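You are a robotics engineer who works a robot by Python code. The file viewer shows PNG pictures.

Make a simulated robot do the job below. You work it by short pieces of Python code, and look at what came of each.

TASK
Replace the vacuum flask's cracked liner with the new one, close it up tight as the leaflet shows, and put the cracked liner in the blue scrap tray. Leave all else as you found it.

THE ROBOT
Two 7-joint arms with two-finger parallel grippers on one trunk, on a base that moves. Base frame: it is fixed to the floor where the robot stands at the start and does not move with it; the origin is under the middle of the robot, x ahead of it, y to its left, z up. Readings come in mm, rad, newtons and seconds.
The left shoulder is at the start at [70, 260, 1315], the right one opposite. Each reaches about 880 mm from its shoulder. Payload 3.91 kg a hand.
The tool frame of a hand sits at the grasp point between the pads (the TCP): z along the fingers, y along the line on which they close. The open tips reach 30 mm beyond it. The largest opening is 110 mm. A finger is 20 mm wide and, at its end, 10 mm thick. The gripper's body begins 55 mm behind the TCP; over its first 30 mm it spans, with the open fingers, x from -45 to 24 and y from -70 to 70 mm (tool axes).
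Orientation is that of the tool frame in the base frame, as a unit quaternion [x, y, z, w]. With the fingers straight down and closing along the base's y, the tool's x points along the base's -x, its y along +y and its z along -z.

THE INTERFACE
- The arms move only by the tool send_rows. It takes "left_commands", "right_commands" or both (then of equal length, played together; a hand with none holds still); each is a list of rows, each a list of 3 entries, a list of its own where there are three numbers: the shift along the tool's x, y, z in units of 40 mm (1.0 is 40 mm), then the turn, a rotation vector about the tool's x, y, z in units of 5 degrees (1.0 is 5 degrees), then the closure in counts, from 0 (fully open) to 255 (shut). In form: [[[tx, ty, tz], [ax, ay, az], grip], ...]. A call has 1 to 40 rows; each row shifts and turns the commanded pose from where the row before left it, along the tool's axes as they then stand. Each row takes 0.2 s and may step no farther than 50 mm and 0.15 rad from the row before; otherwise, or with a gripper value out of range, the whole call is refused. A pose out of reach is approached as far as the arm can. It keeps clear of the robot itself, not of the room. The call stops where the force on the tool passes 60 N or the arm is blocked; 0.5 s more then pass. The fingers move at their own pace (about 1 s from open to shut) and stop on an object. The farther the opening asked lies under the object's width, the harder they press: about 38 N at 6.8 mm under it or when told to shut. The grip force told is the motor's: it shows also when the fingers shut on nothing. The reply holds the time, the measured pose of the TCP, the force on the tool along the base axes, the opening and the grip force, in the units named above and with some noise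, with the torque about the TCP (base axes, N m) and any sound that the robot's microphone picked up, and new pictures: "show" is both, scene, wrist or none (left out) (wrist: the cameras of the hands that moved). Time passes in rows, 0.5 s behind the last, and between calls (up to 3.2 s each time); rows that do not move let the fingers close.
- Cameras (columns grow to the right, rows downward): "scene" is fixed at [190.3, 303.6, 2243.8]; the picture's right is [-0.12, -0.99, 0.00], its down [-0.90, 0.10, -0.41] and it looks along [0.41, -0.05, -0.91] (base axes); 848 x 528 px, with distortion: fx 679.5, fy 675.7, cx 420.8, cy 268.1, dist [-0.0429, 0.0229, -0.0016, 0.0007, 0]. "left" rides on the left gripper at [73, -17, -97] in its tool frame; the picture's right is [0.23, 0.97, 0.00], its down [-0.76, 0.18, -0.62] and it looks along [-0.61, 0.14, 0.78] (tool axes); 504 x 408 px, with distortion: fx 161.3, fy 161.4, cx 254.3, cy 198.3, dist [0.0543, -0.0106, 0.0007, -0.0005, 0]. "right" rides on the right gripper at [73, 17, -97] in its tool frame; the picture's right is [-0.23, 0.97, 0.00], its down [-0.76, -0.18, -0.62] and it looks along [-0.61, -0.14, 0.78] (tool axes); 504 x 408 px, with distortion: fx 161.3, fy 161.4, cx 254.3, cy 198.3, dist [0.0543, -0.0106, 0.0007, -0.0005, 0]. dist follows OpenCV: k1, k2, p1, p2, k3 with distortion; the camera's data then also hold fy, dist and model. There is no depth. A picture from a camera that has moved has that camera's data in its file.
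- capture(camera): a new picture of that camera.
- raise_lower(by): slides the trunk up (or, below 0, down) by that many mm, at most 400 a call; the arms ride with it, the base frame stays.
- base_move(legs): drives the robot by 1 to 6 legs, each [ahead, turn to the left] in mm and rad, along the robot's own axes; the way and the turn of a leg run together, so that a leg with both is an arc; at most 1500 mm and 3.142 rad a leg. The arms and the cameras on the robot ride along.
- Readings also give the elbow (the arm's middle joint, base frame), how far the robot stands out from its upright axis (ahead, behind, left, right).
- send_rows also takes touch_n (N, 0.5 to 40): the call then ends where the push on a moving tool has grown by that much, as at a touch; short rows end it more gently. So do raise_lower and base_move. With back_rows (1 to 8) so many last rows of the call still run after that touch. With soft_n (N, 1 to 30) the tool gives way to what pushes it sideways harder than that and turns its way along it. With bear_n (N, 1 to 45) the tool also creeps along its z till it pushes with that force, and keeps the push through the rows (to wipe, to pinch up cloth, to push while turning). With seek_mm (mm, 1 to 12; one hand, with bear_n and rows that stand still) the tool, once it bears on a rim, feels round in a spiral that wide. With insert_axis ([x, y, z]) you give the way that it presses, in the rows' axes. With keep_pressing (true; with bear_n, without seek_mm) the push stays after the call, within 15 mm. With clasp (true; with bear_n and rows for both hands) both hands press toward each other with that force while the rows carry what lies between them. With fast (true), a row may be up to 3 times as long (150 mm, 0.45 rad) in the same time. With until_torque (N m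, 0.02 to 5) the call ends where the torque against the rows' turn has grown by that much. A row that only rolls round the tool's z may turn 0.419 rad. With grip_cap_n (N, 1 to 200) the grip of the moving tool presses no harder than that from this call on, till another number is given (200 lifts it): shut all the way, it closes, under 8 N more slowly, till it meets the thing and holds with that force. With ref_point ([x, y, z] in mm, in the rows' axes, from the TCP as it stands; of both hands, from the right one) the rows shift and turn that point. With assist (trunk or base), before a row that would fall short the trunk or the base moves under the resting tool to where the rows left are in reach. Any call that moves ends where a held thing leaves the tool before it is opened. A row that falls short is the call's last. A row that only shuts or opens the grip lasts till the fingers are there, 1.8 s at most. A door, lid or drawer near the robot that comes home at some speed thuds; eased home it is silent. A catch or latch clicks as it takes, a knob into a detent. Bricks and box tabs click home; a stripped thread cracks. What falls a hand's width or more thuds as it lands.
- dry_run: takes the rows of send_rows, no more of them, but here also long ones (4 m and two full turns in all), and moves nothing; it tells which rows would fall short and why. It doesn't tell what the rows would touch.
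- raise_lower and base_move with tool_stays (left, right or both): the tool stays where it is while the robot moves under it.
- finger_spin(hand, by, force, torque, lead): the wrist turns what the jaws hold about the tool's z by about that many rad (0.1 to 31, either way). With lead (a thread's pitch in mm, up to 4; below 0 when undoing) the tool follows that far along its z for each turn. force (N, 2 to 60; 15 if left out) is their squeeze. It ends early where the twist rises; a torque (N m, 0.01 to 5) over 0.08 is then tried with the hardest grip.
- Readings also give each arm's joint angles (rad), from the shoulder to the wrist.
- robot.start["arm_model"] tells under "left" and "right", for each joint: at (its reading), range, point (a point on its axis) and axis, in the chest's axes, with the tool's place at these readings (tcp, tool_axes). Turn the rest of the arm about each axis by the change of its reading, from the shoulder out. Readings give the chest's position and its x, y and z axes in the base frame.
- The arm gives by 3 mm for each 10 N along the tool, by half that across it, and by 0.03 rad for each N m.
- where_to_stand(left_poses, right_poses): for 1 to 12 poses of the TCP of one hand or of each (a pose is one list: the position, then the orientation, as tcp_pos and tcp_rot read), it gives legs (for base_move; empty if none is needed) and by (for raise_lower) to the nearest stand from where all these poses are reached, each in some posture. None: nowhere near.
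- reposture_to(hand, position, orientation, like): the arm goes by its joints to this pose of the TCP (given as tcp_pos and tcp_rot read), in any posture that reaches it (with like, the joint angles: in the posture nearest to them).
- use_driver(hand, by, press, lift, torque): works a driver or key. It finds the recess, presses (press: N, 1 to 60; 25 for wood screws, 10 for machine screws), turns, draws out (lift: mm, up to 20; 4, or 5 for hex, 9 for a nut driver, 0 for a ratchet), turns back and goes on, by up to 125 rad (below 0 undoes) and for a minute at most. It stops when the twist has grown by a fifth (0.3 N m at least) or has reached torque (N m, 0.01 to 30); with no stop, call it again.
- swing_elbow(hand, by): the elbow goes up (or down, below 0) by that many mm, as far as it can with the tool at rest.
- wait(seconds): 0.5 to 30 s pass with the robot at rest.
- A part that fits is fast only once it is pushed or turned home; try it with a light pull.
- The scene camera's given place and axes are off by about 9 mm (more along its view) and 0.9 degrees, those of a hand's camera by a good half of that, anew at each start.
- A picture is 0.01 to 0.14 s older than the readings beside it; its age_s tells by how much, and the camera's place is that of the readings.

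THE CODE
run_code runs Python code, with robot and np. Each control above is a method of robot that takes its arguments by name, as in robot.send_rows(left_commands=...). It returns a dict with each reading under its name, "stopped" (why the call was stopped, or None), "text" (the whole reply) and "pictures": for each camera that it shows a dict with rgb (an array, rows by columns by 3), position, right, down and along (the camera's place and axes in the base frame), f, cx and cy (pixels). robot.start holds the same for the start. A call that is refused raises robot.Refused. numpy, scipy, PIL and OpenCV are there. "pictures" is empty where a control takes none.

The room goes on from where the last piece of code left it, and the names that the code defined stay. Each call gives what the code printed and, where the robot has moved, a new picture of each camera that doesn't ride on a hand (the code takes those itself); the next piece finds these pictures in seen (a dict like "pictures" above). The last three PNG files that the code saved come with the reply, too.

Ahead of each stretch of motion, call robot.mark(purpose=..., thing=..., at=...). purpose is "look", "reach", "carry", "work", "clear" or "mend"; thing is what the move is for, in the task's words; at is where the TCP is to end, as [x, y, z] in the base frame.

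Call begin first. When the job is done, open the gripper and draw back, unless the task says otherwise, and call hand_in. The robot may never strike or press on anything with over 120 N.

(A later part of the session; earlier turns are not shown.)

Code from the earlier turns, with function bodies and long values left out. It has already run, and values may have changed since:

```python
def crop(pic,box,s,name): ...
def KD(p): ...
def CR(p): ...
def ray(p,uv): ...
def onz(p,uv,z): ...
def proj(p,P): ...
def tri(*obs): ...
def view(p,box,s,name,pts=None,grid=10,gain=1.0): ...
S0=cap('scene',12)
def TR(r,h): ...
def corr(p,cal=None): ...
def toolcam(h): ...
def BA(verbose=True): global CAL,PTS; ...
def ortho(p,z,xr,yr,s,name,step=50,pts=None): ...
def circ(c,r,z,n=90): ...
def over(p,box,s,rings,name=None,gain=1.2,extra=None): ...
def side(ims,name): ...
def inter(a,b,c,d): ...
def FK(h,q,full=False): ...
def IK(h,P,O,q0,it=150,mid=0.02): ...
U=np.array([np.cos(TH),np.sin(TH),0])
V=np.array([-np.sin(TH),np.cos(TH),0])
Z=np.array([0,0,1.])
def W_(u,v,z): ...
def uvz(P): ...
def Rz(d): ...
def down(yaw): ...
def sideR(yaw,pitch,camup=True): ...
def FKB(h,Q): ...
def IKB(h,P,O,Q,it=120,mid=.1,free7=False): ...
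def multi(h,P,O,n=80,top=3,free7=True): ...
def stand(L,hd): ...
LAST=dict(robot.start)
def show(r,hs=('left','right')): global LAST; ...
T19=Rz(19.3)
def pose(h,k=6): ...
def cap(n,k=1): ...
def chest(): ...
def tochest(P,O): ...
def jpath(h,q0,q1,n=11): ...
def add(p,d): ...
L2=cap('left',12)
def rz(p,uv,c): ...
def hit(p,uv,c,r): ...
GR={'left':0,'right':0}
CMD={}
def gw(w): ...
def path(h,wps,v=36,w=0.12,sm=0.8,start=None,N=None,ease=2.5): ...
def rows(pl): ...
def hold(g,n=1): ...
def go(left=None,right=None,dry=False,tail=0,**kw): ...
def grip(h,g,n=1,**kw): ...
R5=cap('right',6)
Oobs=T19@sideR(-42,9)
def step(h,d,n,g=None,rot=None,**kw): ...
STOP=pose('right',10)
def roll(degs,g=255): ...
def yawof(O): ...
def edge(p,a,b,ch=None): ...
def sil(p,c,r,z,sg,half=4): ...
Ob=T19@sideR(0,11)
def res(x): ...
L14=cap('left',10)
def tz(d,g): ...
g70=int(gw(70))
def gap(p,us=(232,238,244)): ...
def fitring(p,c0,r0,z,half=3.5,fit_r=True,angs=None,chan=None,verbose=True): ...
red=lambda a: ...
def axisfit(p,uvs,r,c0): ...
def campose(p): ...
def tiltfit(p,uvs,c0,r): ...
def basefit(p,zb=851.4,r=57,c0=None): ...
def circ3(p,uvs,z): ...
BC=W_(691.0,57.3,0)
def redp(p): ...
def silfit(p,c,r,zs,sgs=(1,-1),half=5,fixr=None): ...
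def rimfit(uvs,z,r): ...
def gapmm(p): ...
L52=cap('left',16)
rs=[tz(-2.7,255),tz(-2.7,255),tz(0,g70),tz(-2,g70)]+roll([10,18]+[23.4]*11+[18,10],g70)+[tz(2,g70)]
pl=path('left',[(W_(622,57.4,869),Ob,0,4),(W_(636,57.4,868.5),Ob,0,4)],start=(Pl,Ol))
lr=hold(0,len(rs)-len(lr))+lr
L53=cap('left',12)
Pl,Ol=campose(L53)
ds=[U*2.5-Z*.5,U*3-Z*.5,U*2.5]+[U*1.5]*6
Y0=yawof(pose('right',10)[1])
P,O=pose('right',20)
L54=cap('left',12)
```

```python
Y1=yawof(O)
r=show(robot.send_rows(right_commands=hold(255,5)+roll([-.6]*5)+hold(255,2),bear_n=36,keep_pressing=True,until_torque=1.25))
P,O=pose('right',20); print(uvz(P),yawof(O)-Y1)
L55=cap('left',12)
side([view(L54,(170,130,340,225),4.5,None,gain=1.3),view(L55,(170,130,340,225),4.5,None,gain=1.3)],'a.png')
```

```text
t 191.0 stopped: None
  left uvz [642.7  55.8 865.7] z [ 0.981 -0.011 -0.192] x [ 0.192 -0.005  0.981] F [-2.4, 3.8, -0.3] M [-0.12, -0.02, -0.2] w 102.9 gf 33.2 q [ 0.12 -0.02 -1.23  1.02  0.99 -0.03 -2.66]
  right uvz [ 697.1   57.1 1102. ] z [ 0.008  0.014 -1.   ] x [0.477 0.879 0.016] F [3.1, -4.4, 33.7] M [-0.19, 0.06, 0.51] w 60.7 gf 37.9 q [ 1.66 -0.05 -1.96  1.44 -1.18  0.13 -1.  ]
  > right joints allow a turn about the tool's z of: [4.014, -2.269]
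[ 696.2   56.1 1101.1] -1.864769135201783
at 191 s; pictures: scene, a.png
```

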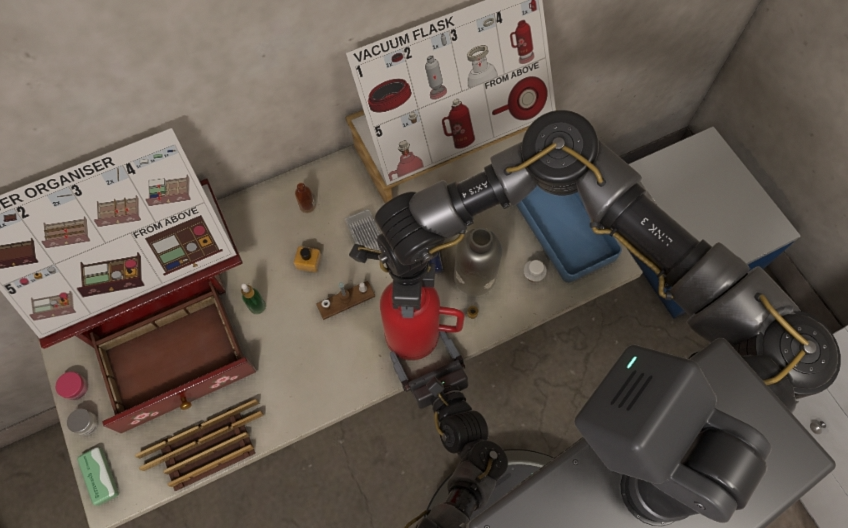

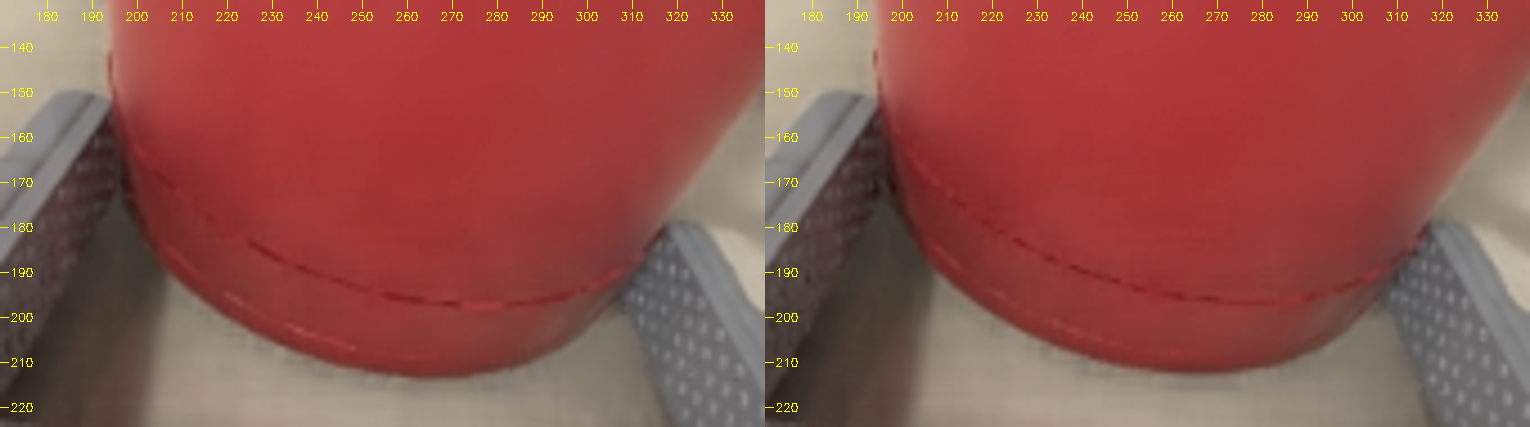

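```python
Y2=yawof(O)
r=show(robot.send_rows(right_commands=roll([-1.5]*5),bear_n=38,keep_pressing=True,until_torque=0.75))
P,O=pose('right',20); print(uvz(P),yawof(O)-Y2)
L56=cap('left',12)
side([view(L55,(170,130,340,225),4.5,None,gain=1.3),view(L56,(170,130,340,225),4.5,None,gain=1.3)],'a.png')
```

```text
t 192.3 stopped: None
  left uvz [642.7  56.5 866.5] z [ 0.981 -0.018 -0.194] x [ 0.194 -0.005  0.981] F [-3.9, 4.1, -0.1] M [-0.02, 0.01, -0.41] w 102.5 gf 31.9 q [ 0.12 -0.01 -1.24  1.02  0.98 -0.03 -2.66]
  right uvz [ 695.1   56.6 1102.2] z [ 0.007  0.011 -1.   ] x [0.576 0.818 0.013] F [2.5, -5.6, 39.8] M [-0.15, 0.27, 0.88] w 60.7 gf 37.5 q [ 1.65 -0.04 -1.94  1.44 -1.2   0.12 -0.89]
  > right joints allow a turn about the tool's z of: [3.84, -2.443]
[ 696.6   55.3 1102.2] -6.649522272434481
at 192 s; pictures: scene, a.png
```

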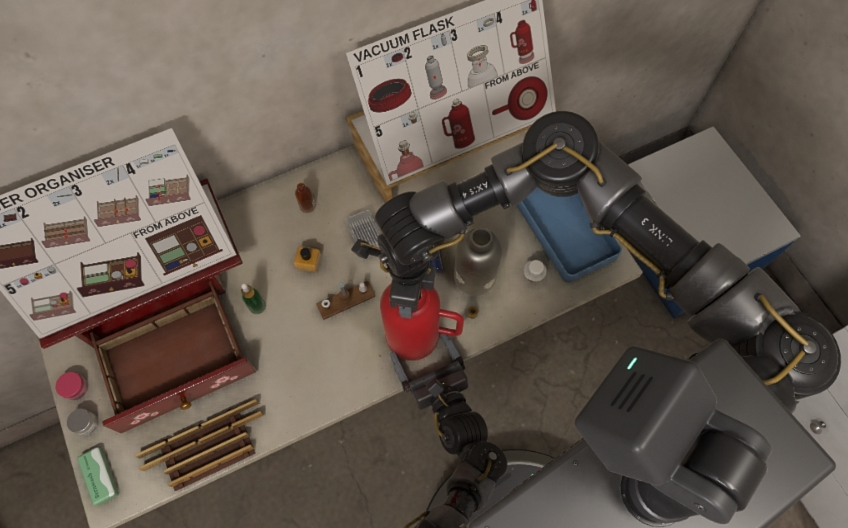

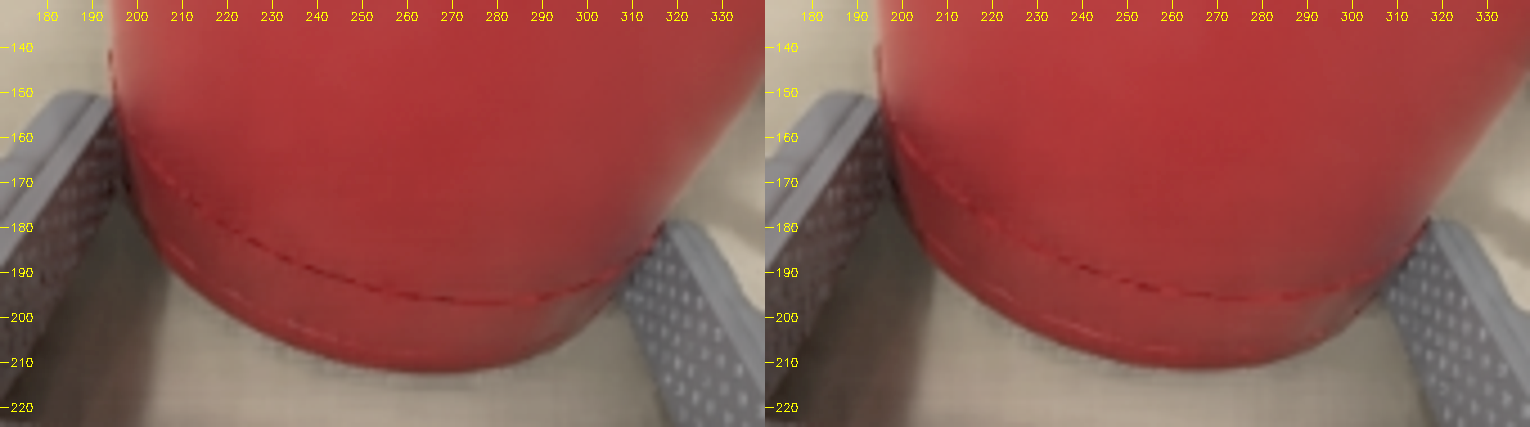

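```python
Y3=yawof(O)
r=show(robot.send_rows(right_commands=roll([-2,-2.5,-2.5,-2.5,-2.5]),bear_n=44,keep_pressing=True,until_torque=0.75))
P,O=pose('right',20); print(uvz(P),yawof(O)-Y3)
L57=cap('left',12)
side([view(L56,(170,130,340,225),4.5,None,gain=1.3),view(L57,(170,130,340,225),4.5,None,gain=1.3)],'a.png')
```

```text
t 193.8 stopped: stopped in row 5 (right hand): the torque grew by the amount asked; the commanded pose is now the measured one
  left uvz [643.1  58.9 866.9] z [ 0.982 -0.017 -0.186] x [ 0.186 -0.005  0.982] F [-0.9, 1.9, 3.8] M [0.16, -0.06, 0.27] w 101.4 gf 35.6 q [ 0.12 -0.01 -1.24  1.03  0.99 -0.02 -2.66]
  right uvz [ 699.7   56.2 1102.7] z [ 0.007  0.004 -1.   ] x [0.676 0.737 0.008] F [-1.1, -3.2, 6.8] M [-0.07, -0.02, -0.04] w 60.3 gf 36.2 q [ 1.64 -0.04 -1.91  1.44 -1.24  0.11 -0.76]
  > right joints allow a turn about the tool's z of: [3.84, -2.618]
  > stopped in row 5 (right hand): the torque grew by the amount asked; the commanded pose is now the measured one
[ 699.8   55.8 1100.9] -7.544604247521619
at 194 s; pictures: scene, a.png
```

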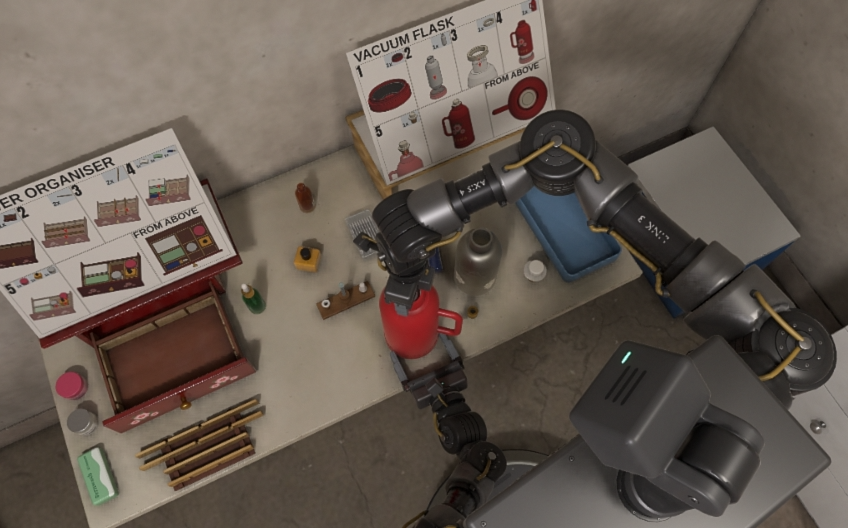

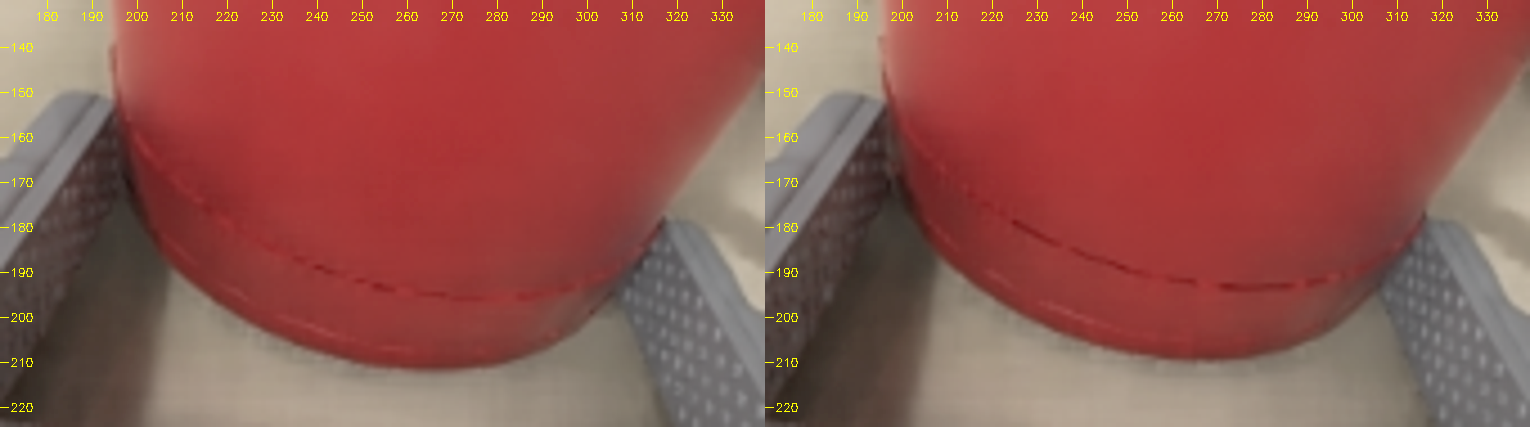

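```python
robot.mark(purpose='carry',thing="vacuum flask (back as found)",at=(BC+Z*1104).round().tolist())
grip('left',0)
Pl,Ol=pose('left',10); Pr,Or=pose('right',10); Y=yawof(Or); Pr=Pr-Z*2.2
pl=path('left',[(W_(565,58,882),Ob,0)],start=(Pl,Ol),v=14)
pr=path('right',[(Pr+Z*3.5,Rz(-8)@Or,255),(np.r_[BC[:2],Pr[2]+3.5],Rz(-118)@Or,255),(np.r_[BC[:2],Pr[2]+2],Rz(-128)@Or,255)],start=(Pr,Or),w=.14)
r=go(left=pl,right=pr)
S58=cap('scene',6)
side([view(S0,(350,265,460,375),6,None),view(S58,(350,265,460,375),6,None)],'a.png')
```

```text
t 196.1 stopped: None
  left uvz [642.6  58.5 866.7] z [ 0.98  -0.018 -0.2  ] x [ 0.2   -0.003  0.98 ] F [-0.8, -0.9, -0.2] M [0.03, -0.02, 0.04] w 109.9 gf 0.1 q [ 0.12 -0.   -1.24  1.04  0.98 -0.04 -2.66]
  > left joints allow a turn about the tool's z of: [1.047, -2.094]
t 200.1 stopped: None
  left uvz [567.   58.1 878.4] z [ 0.982 -0.002 -0.191] x [ 0.191 -0.004  0.982] F [-0.4, -0.8, -0.5] M [-0.02, 0.01, 0.03] w 109.9 gf 0.0 q [-0.01  0.07 -1.32  1.24  1.13 -0.03 -2.78]
  right uvz [ 689.3   59.1 1102.5] z [-0.004 -0.011 -1.   ] x [ 0.163 -0.987  0.01 ] F [-2.1, 0.4, 2.3] M [-0.03, 0.02, 0.03] w 60.1 gf 36.1 q [ 1.67 -0.07 -1.96  1.46 -1.2   0.14  1.51]
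  > left joints allow a turn about the tool's z of: [0.349, -3.142]
  > right joints allow a turn about the tool's z of: [1.571, -4.712]
   err left [ 2.   0.1 -3.6] [ 0.21 -0.01 -0.18]
   err right [-1.7  1.8  0.3] [-0.04  0.12  0.16]
at 200 s; pictures: scene, a.png
```

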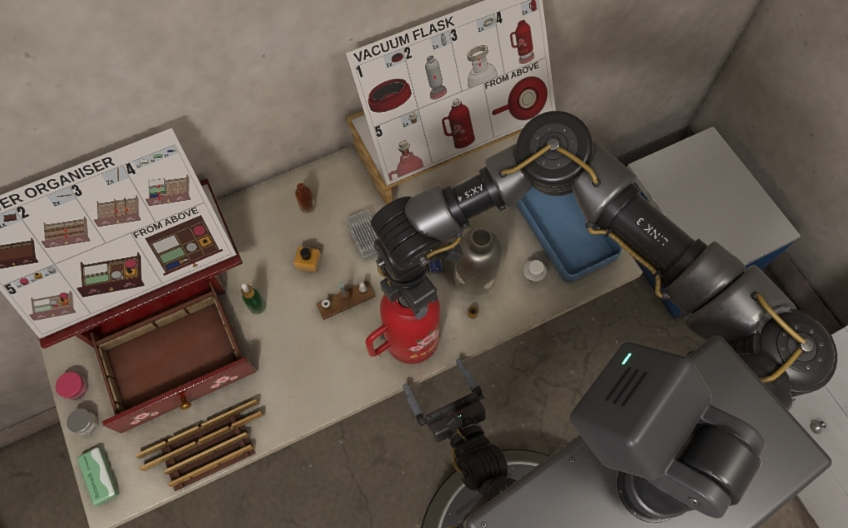

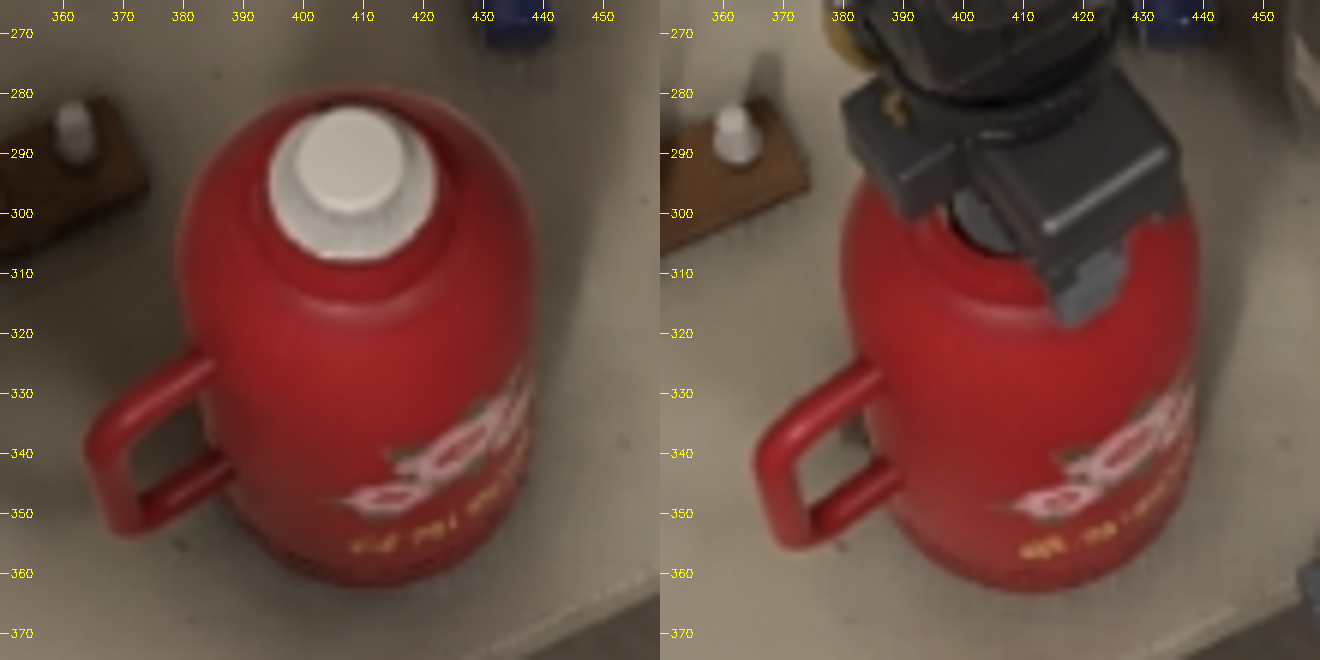

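```python
robot.mark(purpose='reach',thing="flask's stopper",at=(STOP[0]+Z*35).round().tolist())
grip('right',gw(74))
R59=cap('right',12)
Pr,Or=pose('right',10)
SC=STOP[0]+STOP[1][:,0]*2; SC[2]=0
pr=path('right',[(Pr+Z*55,down(-241),gw(74),20),(W_(690,-150,1165),down(-245),gw(60)),(SC-V*8+Z*1135,down(-247),gw(50),30),(SC+Z*1000,down(-247),gw(50),30),(SC+Z*957,down(-247),gw(50),16)],start=(Pr,Or))
pl=path('left',[(W_(535,120,925),T19@sideR(-15,10),0),(W_(572,236,1004),Oobs,0)],v=26)
go(left=pl,right=pr,dry=True); r=go(left=pl,right=pr)
R60=cap('right',12);L60=cap('left',10);S60=cap('scene',10)
side([over(R60,(205,110,310,210),7,[(SC,16,906),(SC,25.5,886)]),view(S60,(380,265,440,325),11,None)],'a.png')
view(R59,(205,130,310,220),9,'b.png',gain=1.4)
```

```text
t 200.7 stopped: None
  right uvz [ 689.3   59.7 1100.1] z [-0.004 -0.011 -1.   ] x [ 0.163 -0.987  0.01 ] F [-0.3, -0.1, -0.3] M [0.02, 0.01, 0.0] w 74.3 gf 0.1 q [ 1.66 -0.07 -1.96  1.45 -1.2   0.14  1.51]
  > right joints allow a turn about the tool's z of: [1.571, -4.712]
22 rows; every row is in reach
t 205.4 stopped: None
  left uvz [ 572.5  236.1 1001.4] z [ 0.734 -0.66  -0.158] x [ 0.118 -0.105  0.987] F [-0.4, -0.3, 0.0] M [0.04, 0.0, -0.02] w 109.9 gf 0.0 q [ 0.38  0.97 -1.47  1.87  0.48  0.16 -2.44]
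  right uvz [ 703.2 -244.   956.9] z [-0.006 -0.005 -1.   ] x [ 0.069 -0.998  0.004] F [0.1, -0.7, -0.1] M [0.01, -0.03, 0.0] w 50.2 gf 0.0 q [ 1.46  0.62 -2.18  1.7  -0.92 -0.16  1.13]
  > left joints allow a turn about the tool's z of: [0.524, -5.585]
  > right joints allow a turn about the tool's z of: [1.92, -4.189]
   err left [ 0.5  0.1 -2.6] [-0.    0.12  0.04]
   err right [ 1.3 -0.  -0.1] [-0.28  0.37  0.26]
at 205 s; pictures: scene, a.png, b.png
```

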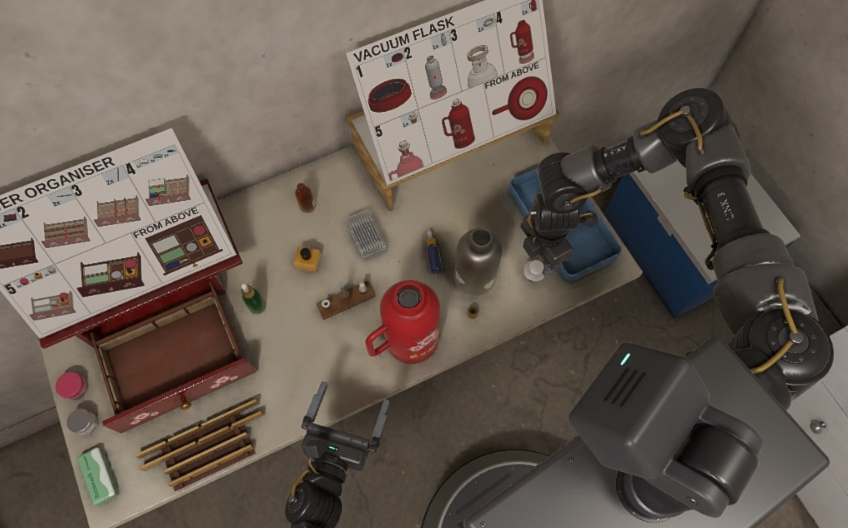

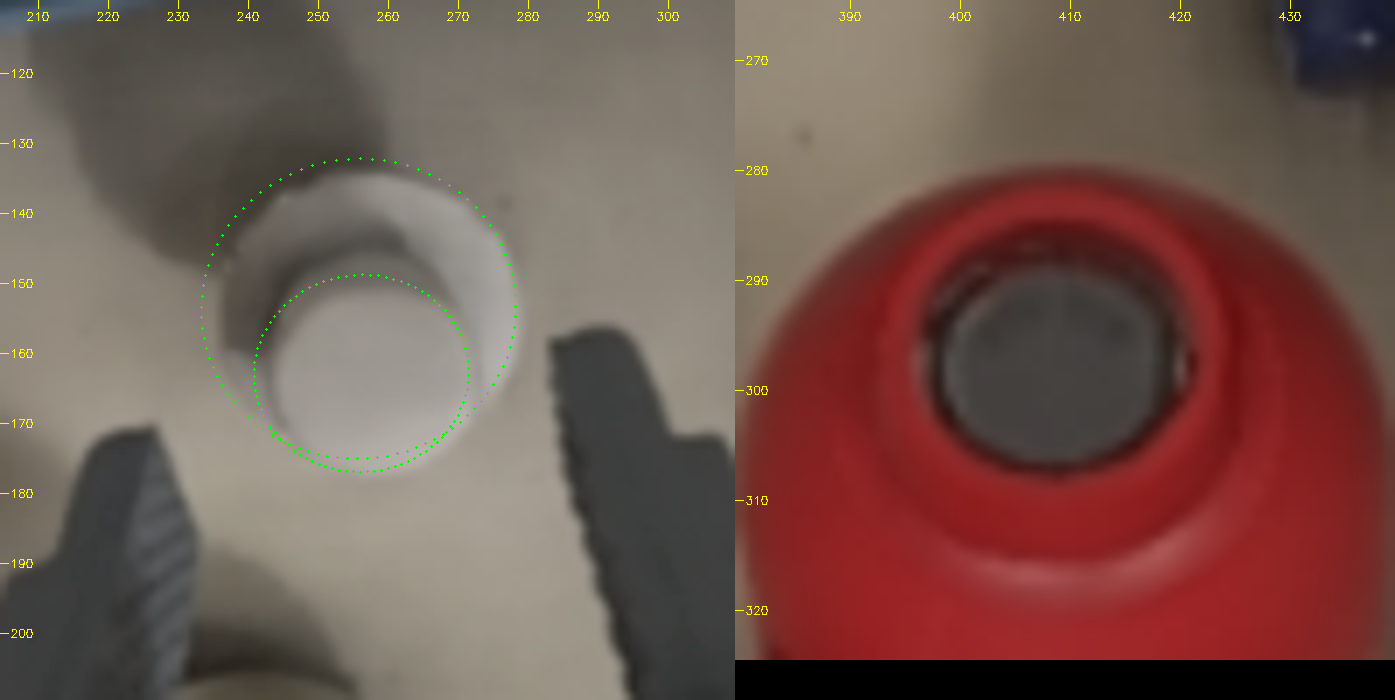

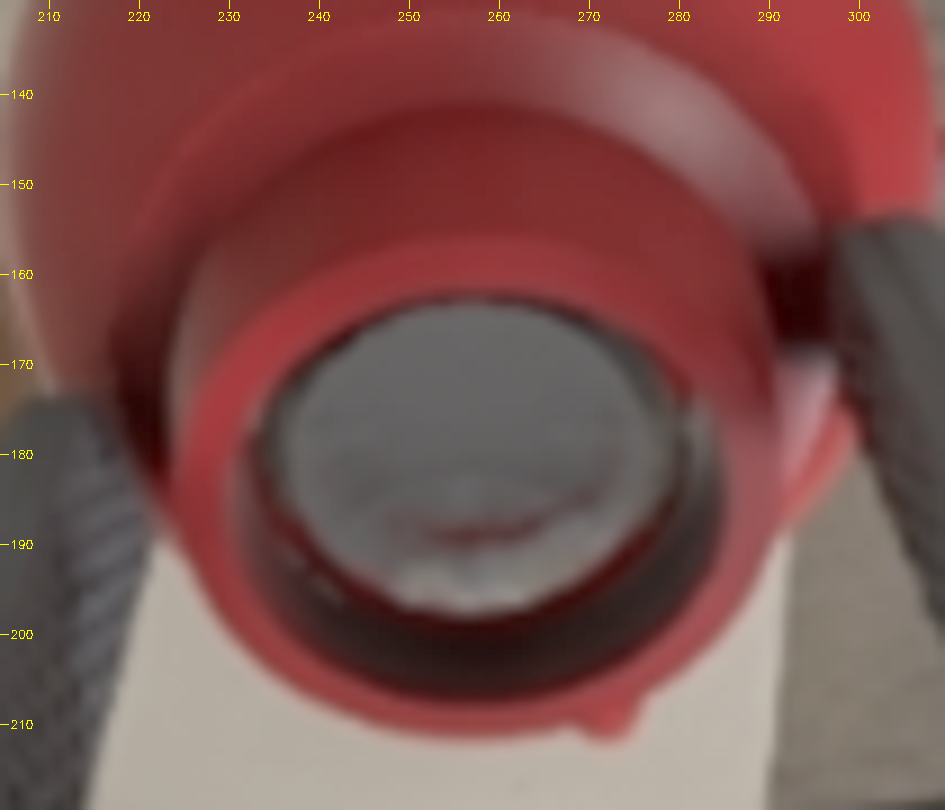

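```python
cs=circ3(R60,[(258,151),(258,177.7),(243.8,164),(272.3,164)],906)
cm=circ3(R59,[(257.5,161.8),(257.5,207.7),(229.3,185.5),(285.3,185.5)],1093.5)
cm2=circ3(S60,[(408.8,284.5),(408.8,309),(396,297),(421.7,297)],1093.5)
r=go(right=path('right',[(cs+Z*921,down(-247),gw(44))],start=campose(R60),v=11))
grip('right',255,grip_cap_n=30)
R61=cap('right',10); P,O=pose('right',20); print(uvz(P))
side([view(R5,(205,120,310,220),6,None),view(R61,(205,120,310,220),6,None,gain=1.3)],'a.png')
```

```text
[ 700.1 -241.9  906. ] 15.2 [ 0.2  0.2 -0.2 -0.2]
[ 691.2   60.4 1093.5] 23.1 [-0.1 -0.1  0.1  0.1]
[ 689.1   58.4 1093.5] 23.5 [ 0.3  0.3 -0.3 -0.3]
t 207.3 stopped: None
  right uvz [ 701.2 -241.   921.6] z [-0.002 -0.004 -1.   ] x [ 0.069 -0.998  0.004] F [-0.2, -0.5, 0.6] M [0.02, 0.0, -0.01] w 44.1 gf 0.0 q [ 1.34  0.6  -2.13  1.6  -0.89 -0.21  1.06]
  > right joints allow a turn about the tool's z of: [2.094, -4.189]
   err right [1.2 0.9 0.6] [-0.23  0.11  0.26]
t 208.1 stopped: None
  right uvz [ 700.9 -242.2  922.3] z [-0.002 -0.001 -1.   ] x [ 0.069 -0.998  0.001] F [-0.3, 0.3, 1.0] M [0.02, -0.02, 0.0] w 31.3 gf 28.6 q [ 1.34  0.6  -2.13  1.6  -0.89 -0.2   1.06]
  > right joints allow a turn about the tool's z of: [2.094, -4.189]
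[ 700.6 -242.2  922.3]
at 208 s; pictures: scene, a.png
```

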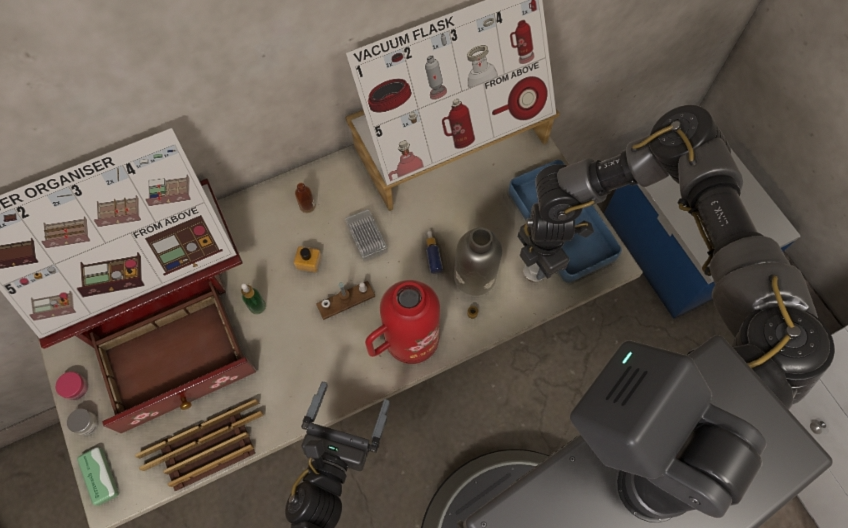

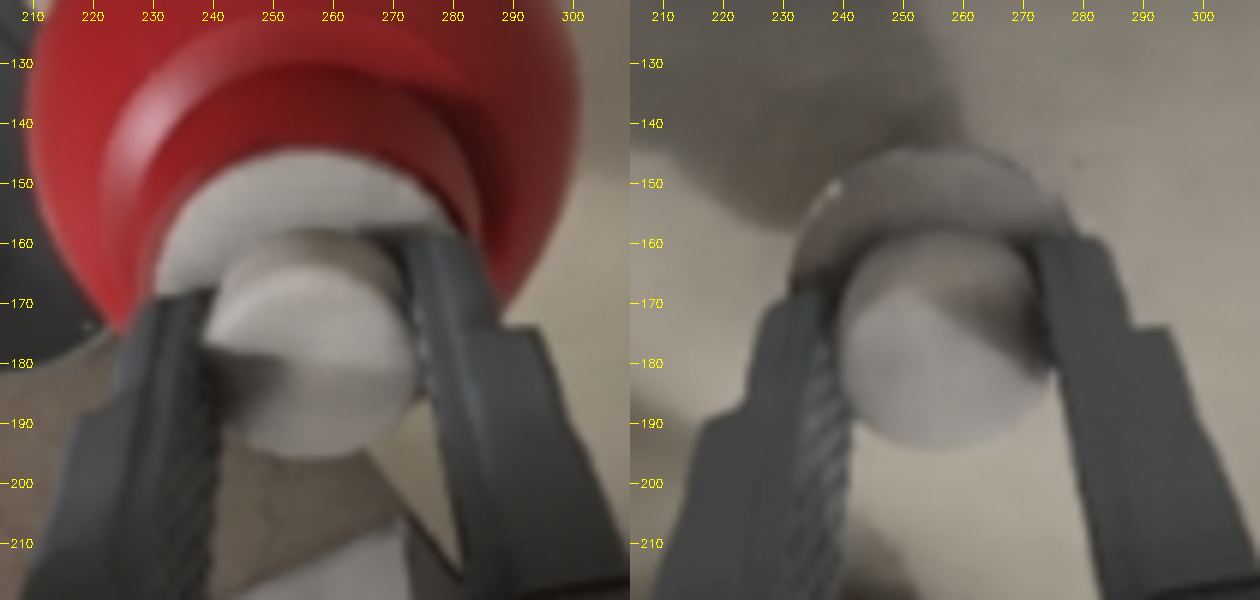

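```python
MC=W_(690.4,59.6,0)
robot.mark(purpose='carry',thing="flask's stopper",at=(MC+Z*1132).round().tolist())
Ps=MC-O[:,0]*1.0; Ps[2]=0
pr=path('right',[(P+Z*40,O,255,18),(P-V*6+Z*250,O,255,34),(W_(694,-60,1200),O,255,34),(Ps+Z*1192,O,255,26),(Ps+Z*1168,O,255,10)],start=(P,O))
r=go(right=pr)
R62=cap('right',12);L62=cap('left',12); P,O=campose(R62); print(uvz(P))
side([view(L62,(280,0,400,110),6,None),over(R62,(195,90,320,210),6,[(MC,28.2,1093.5),(MC,22.8,1093.5),(MC,55.7,1037),(MC,30.3,1071)])],'a.png')
```

```text
t 213.2 stopped: None
  right uvz [ 690.1   61.5 1167.8] z [ 0.003  0.002 -1.   ] x [ 0.067 -0.998 -0.002] F [-0.2, 0.0, 0.6] M [0.01, -0.01, 0.03] w 31.3 gf 28.2 q [ 1.82 -0.05 -1.95  1.54 -1.18  0.26  1.67]
  > right joints allow a turn about the tool's z of: [1.396, -4.887]
   err right [-0.2  0.9 -0.2] [ 0.25 -0.17 -0.08]
[ 689.6   60.6 1168.4]
at 213 s; pictures: scene, a.png
```

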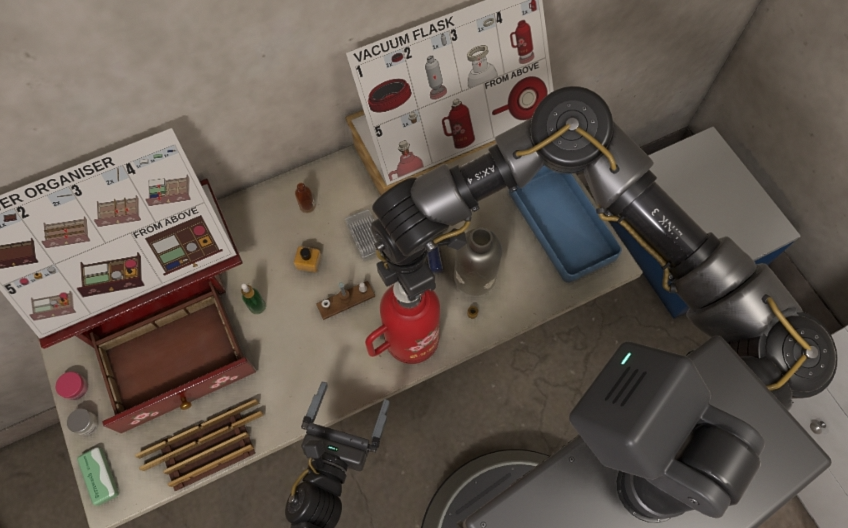

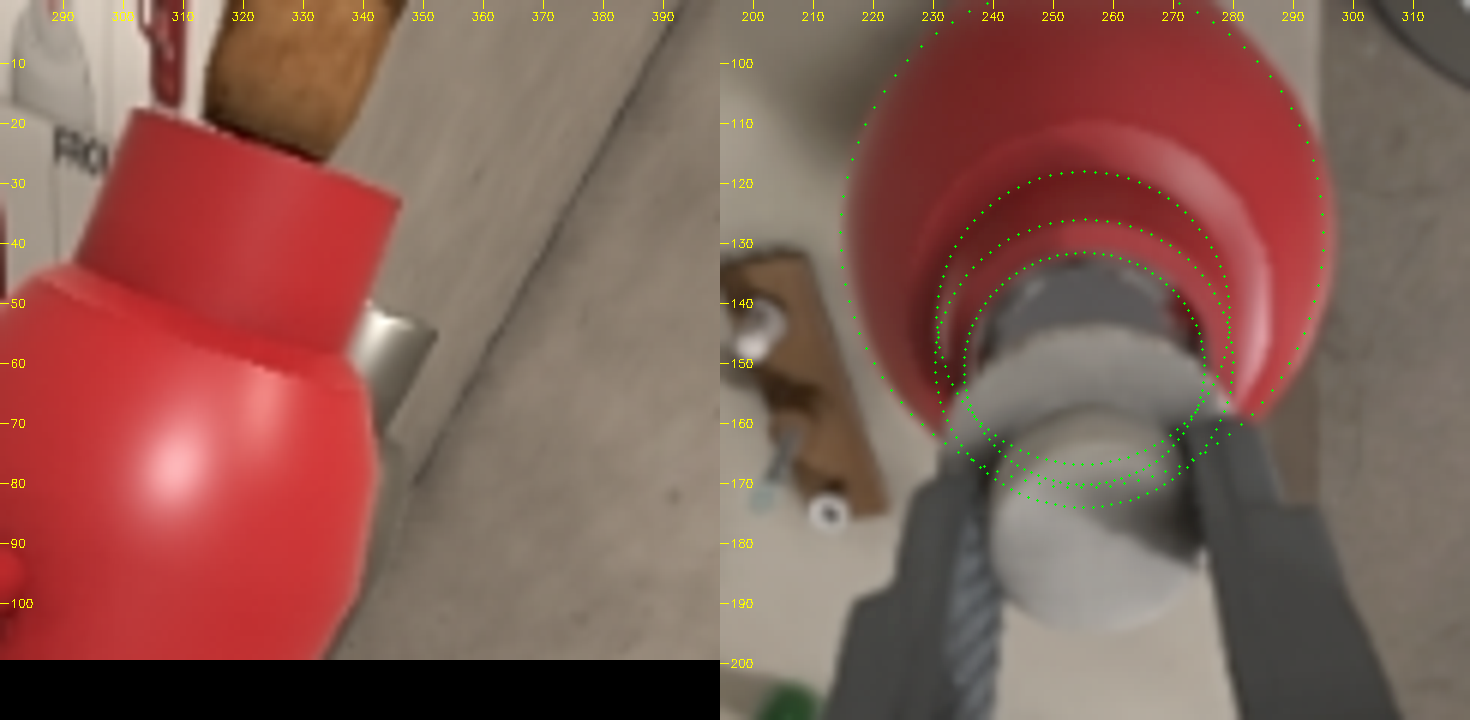

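```python
robot.mark(purpose='work',thing="flask's stopper (push home)",at=(MC+Z*1132).round().tolist())
ds=[-Z*3,-Z*4,-Z*4,-Z*4,-Z*4,-Z*4,-Z*4]+[-Z*2]*10
r=show(robot.send_rows(right_commands=[[(O.T@d/40).tolist(),[0,0,0],255] for d in ds],touch_n=18),['right']); CMD.pop('right',None)
P,O=pose('right',20); print(uvz(P))
R63=cap('right',10);L63=cap('left',12)
side([view(L2,(290,0,370,70),7,None),view(L63,(285,0,365,70),7,None),view(R63,(205,120,310,220),5,None)],'a.png')
```

```text
t 216.9 stopped: stopped in row 16 (right hand): the force on the tool changed by as much as was asked; the commanded pose now lies on the row's line, as far along as the tool got
  right uvz [ 691.    60.9 1132.7] z [ 0.  0. -1.] x [ 0.069 -0.998  0.   ] F [0.5, -1.6, 2.3] M [-0.02, 0.0, 0.01] w 31.3 gf 28.4 q [ 1.77 -0.07 -2.    1.51 -1.14  0.22  1.66]
  > right joints allow a turn about the tool's z of: [1.396, -4.887]
  > stopped in row 16 (right hand): the force on the tool changed by as much as was asked; the commanded pose now lies on the row's line, as far along as the tool got
[ 690.8   59.9 1132.6]
at 217 s; pictures: scene, a.png
```

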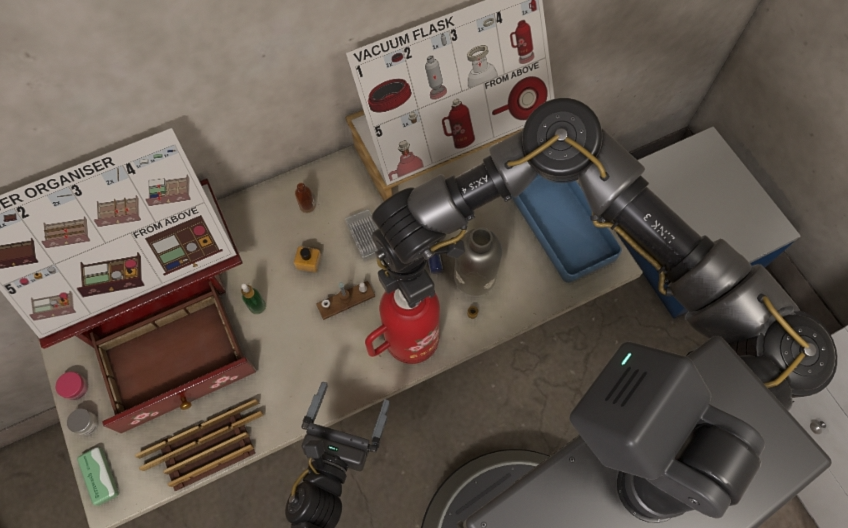

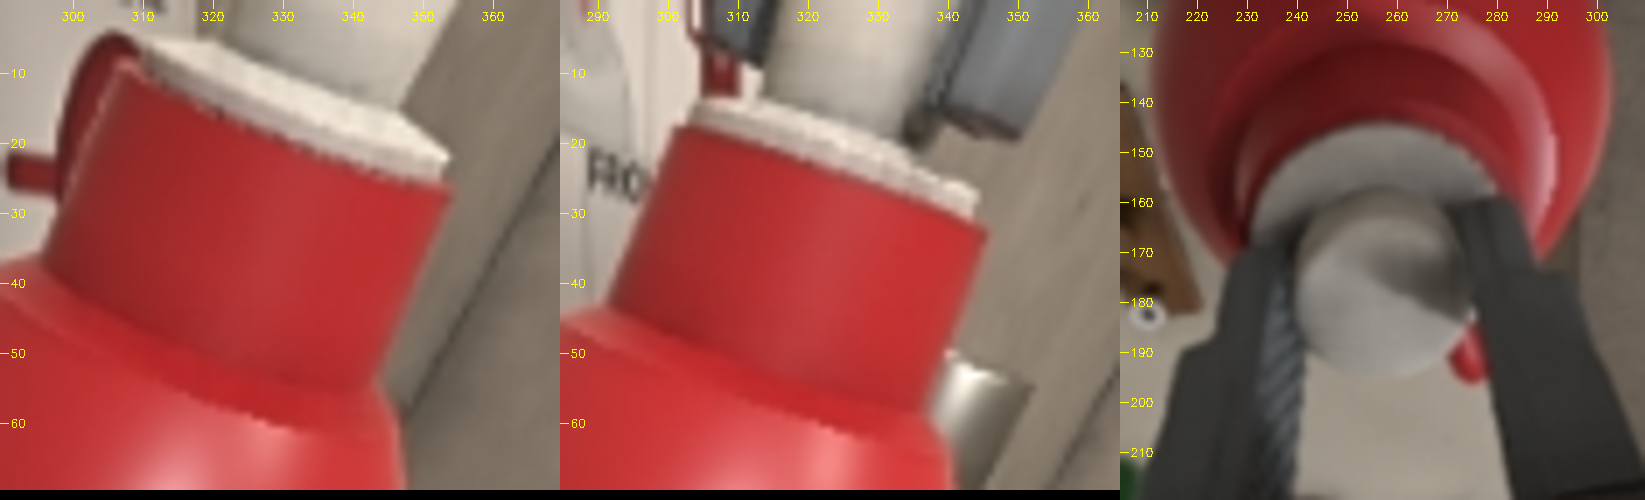

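```python
c2=np.array([634.5,282.6])
side([view(L2,(338,12,362,36),28,None,grid=2),view(L63,(330,18,354,42),28,None,grid=2)],'a.png')
OLc=circ3(S60,[(481.3,228.3),(480.8,245.5),(472.3,237),(490,237)],1077)
S=corr(S60)
for z in(892,):print([uvz(onz(S,uv,z)) for uv in((510,180),(559,158.5),(621.5,250),(569,275))])
view(S60,(440,140,640,300),7,'b.png',gain=1.2)
c,A=chest()
for n,PP,OO in(('pre',W_(645,-130,985),T19@sideR(5,5)),('grasp',W_(742,-118,975),T19@sideR(5,5)),('tray',W_(795,-368,905),T19@sideR(0,90)),('tray80',W_(795,-368,905),T19@sideR(0,80)),('mid',W_(740,-300,1020),T19@sideR(0,45)),
                ('preD',W_(645,-130,985),T19@sideR(5,5,False)),('trayD',W_(795,-368,905),T19@sideR(0,90,False))):
    print(n,[(round(float(m),2),q.round(2).tolist()) for m,q,e in multi('right',*tochest(PP,OO),top=4)])
```

```text
[ 744.5 -120.1 1077. ] 17.6 [ 0.7  0.8 -0.8 -0.7]
[array([ 918.2, -302.4,  892. ]), array([ 918.5, -432.7,  892. ]), array([ 654.6, -434.5,  892. ]), array([ 654.3, -300.7,  892. ])]
pre [(0.62, [-0.23, 0.22, -0.76, 1.81, 0.84, -0.03, -3.08]), (0.23, [-0.42, -0.18, -0.14, 1.84, 0.14, 0.07, 2.94])]
grasp [(0.62, [0.03, 0.22, -0.8, 1.57, 0.83, -0.13, -2.92]), (0.08, [1.12, 0.15, -2.41, 1.54, -1.01, -1.93, 0.33])]
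tray [(0.45, [1.16, 0.69, -1.77, 1.0, -1.02, -0.03, -1.09]), (0.43, [0.53, 0.25, 0.42, 1.0, -1.02, -1.58, -2.45]), (0.43, [0.56, 0.12, 0.18, 1.0, 1.01, -1.58, 2.06]), (0.36, [0.45, 0.16, 0.37, 1.17, -0.27, -1.65, -3.13])]
tray80 [(0.61, [1.12, 0.8, -1.74, 1.23, -0.85, -0.22, -1.03]), (0.55, [0.4, 0.23, 0.41, 1.21, -0.91, -1.46, -2.55]), (0.48, [0.37, 0.09, 0.36, 1.32, 0.19, -1.53, 2.73]), (0.44, [0.47, 0.04, 0.34, 1.22, 0.9, -1.46, 2.05])]
mid [(0.47, [-0.04, 0.25, 0.17, 2.05, -0.55, -1.19, -2.46]), (0.46, [0.16, 0.86, -0.54, 2.05, -0.4, -1.11, -1.73]), (0.46, [0.73, 1.07, -1.37, 2.05, -0.24, -1.08, -1.36]), (0.04, [1.51, -0.36, 2.38, 2.05, 0.52, -1.16, 0.39])]
preD [(0.61, [-0.24, 0.21, -0.73, 1.81, 0.82, -0.03, 0.05])]
trayD [(0.44, [1.16, 0.69, -1.76, 1.0, -1.02, -0.03, 2.05]), (0.43, [0.53, 0.25, 0.42, 1.0, -1.02, -1.58, 0.69]), (0.42, [0.56, 0.12, 0.18, 1.0, 1.01, -1.58, -1.07]), (0.36, [0.45, 0.15, 0.25, 1.17, 0.27, -1.65, -0.42])]
at 217 s; pictures: a.png, b.png
```

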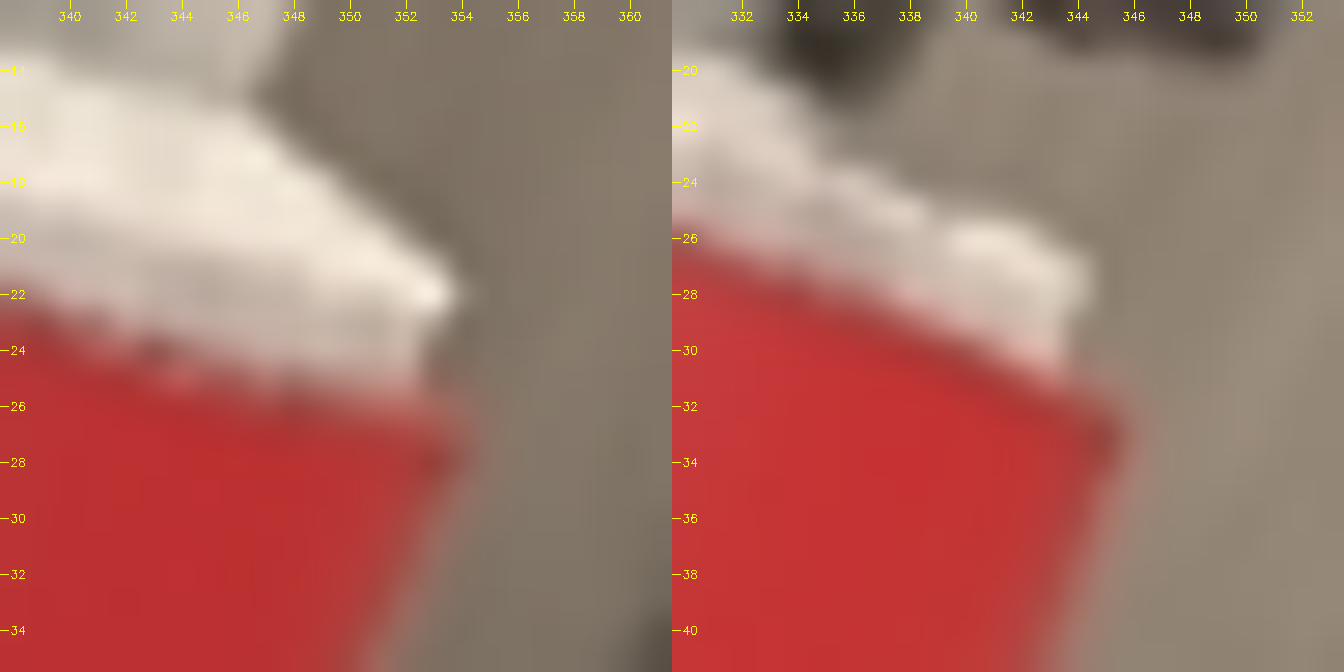

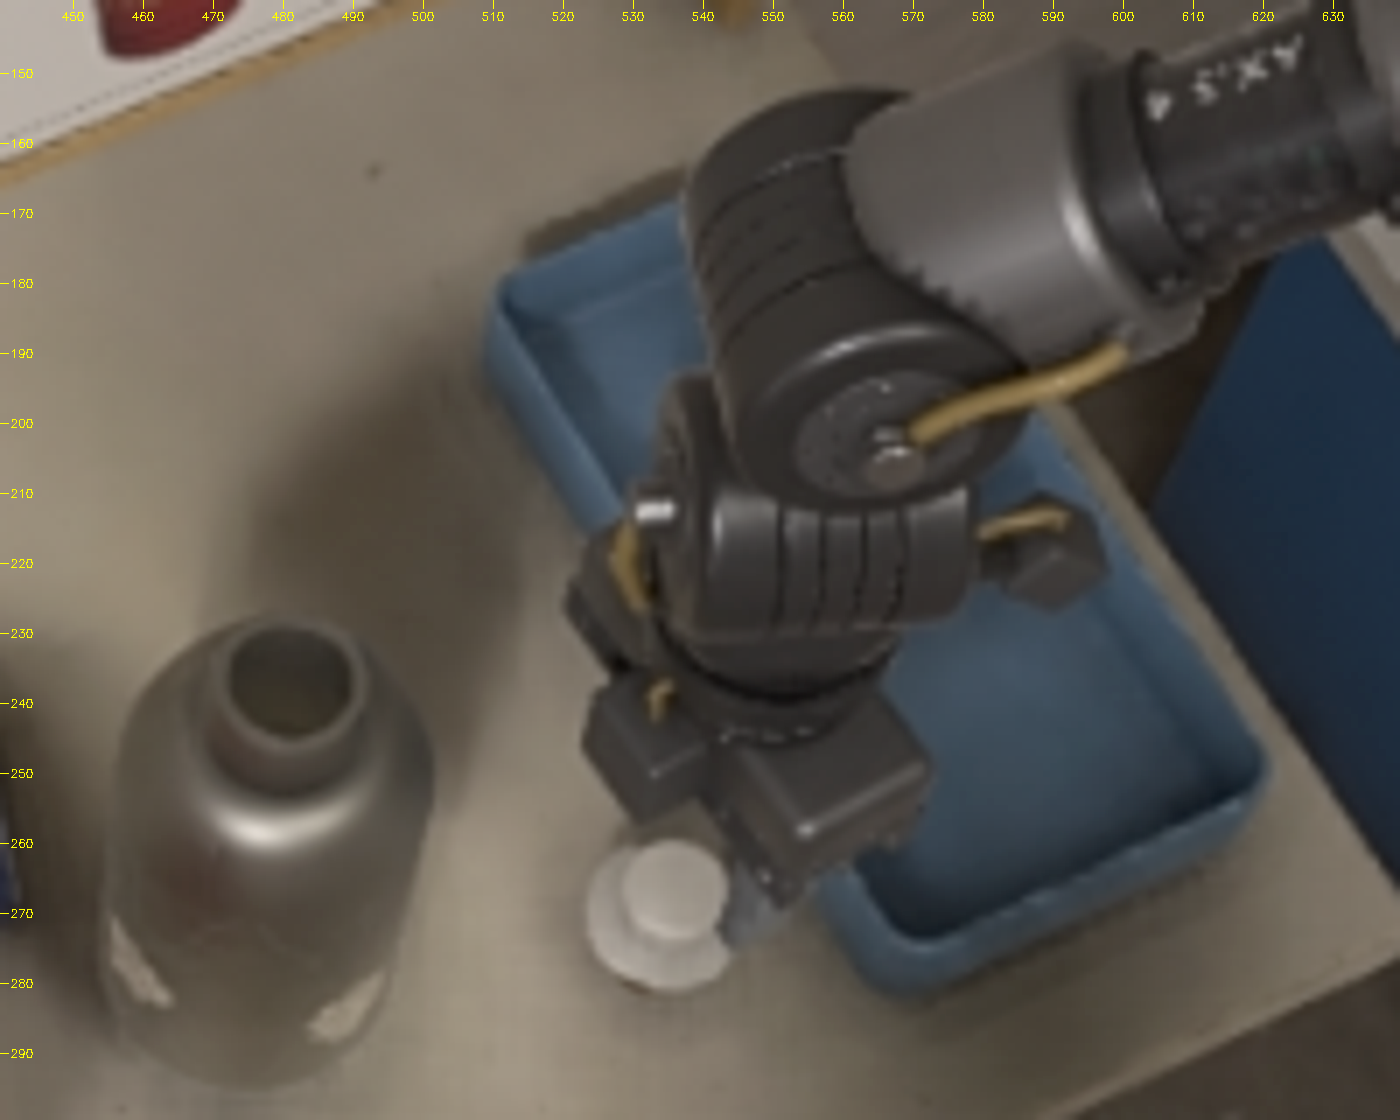

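```python
r=show(robot.send_rows(right_commands=[tz(-1.2,255),tz(-1.2,255)]+hold(255,4)),['right'])
print(uvz(pose('right',20)[0]))
L64=cap('left',12)
side([view(L63,(296,8,354,42),13,None,grid=5),view(L64,(296,8,354,42),13,None,grid=5)],'a.png')
```

```text
t 218.1 stopped: None
  right uvz [ 690.9   60.5 1135.4] z [ 0.  0. -1.] x [ 0.069 -0.998  0.   ] F [-0.8, 0.1, -0.2] M [-0.02, 0.02, 0.01] w 31.3 gf 28.5 q [ 1.77 -0.06 -1.99  1.51 -1.15  0.22  1.66]
  > right joints allow a turn about the tool's z of: [1.396, -4.887]
[ 690.7   60.8 1134.8]
at 218 s; pictures: scene, a.png
```

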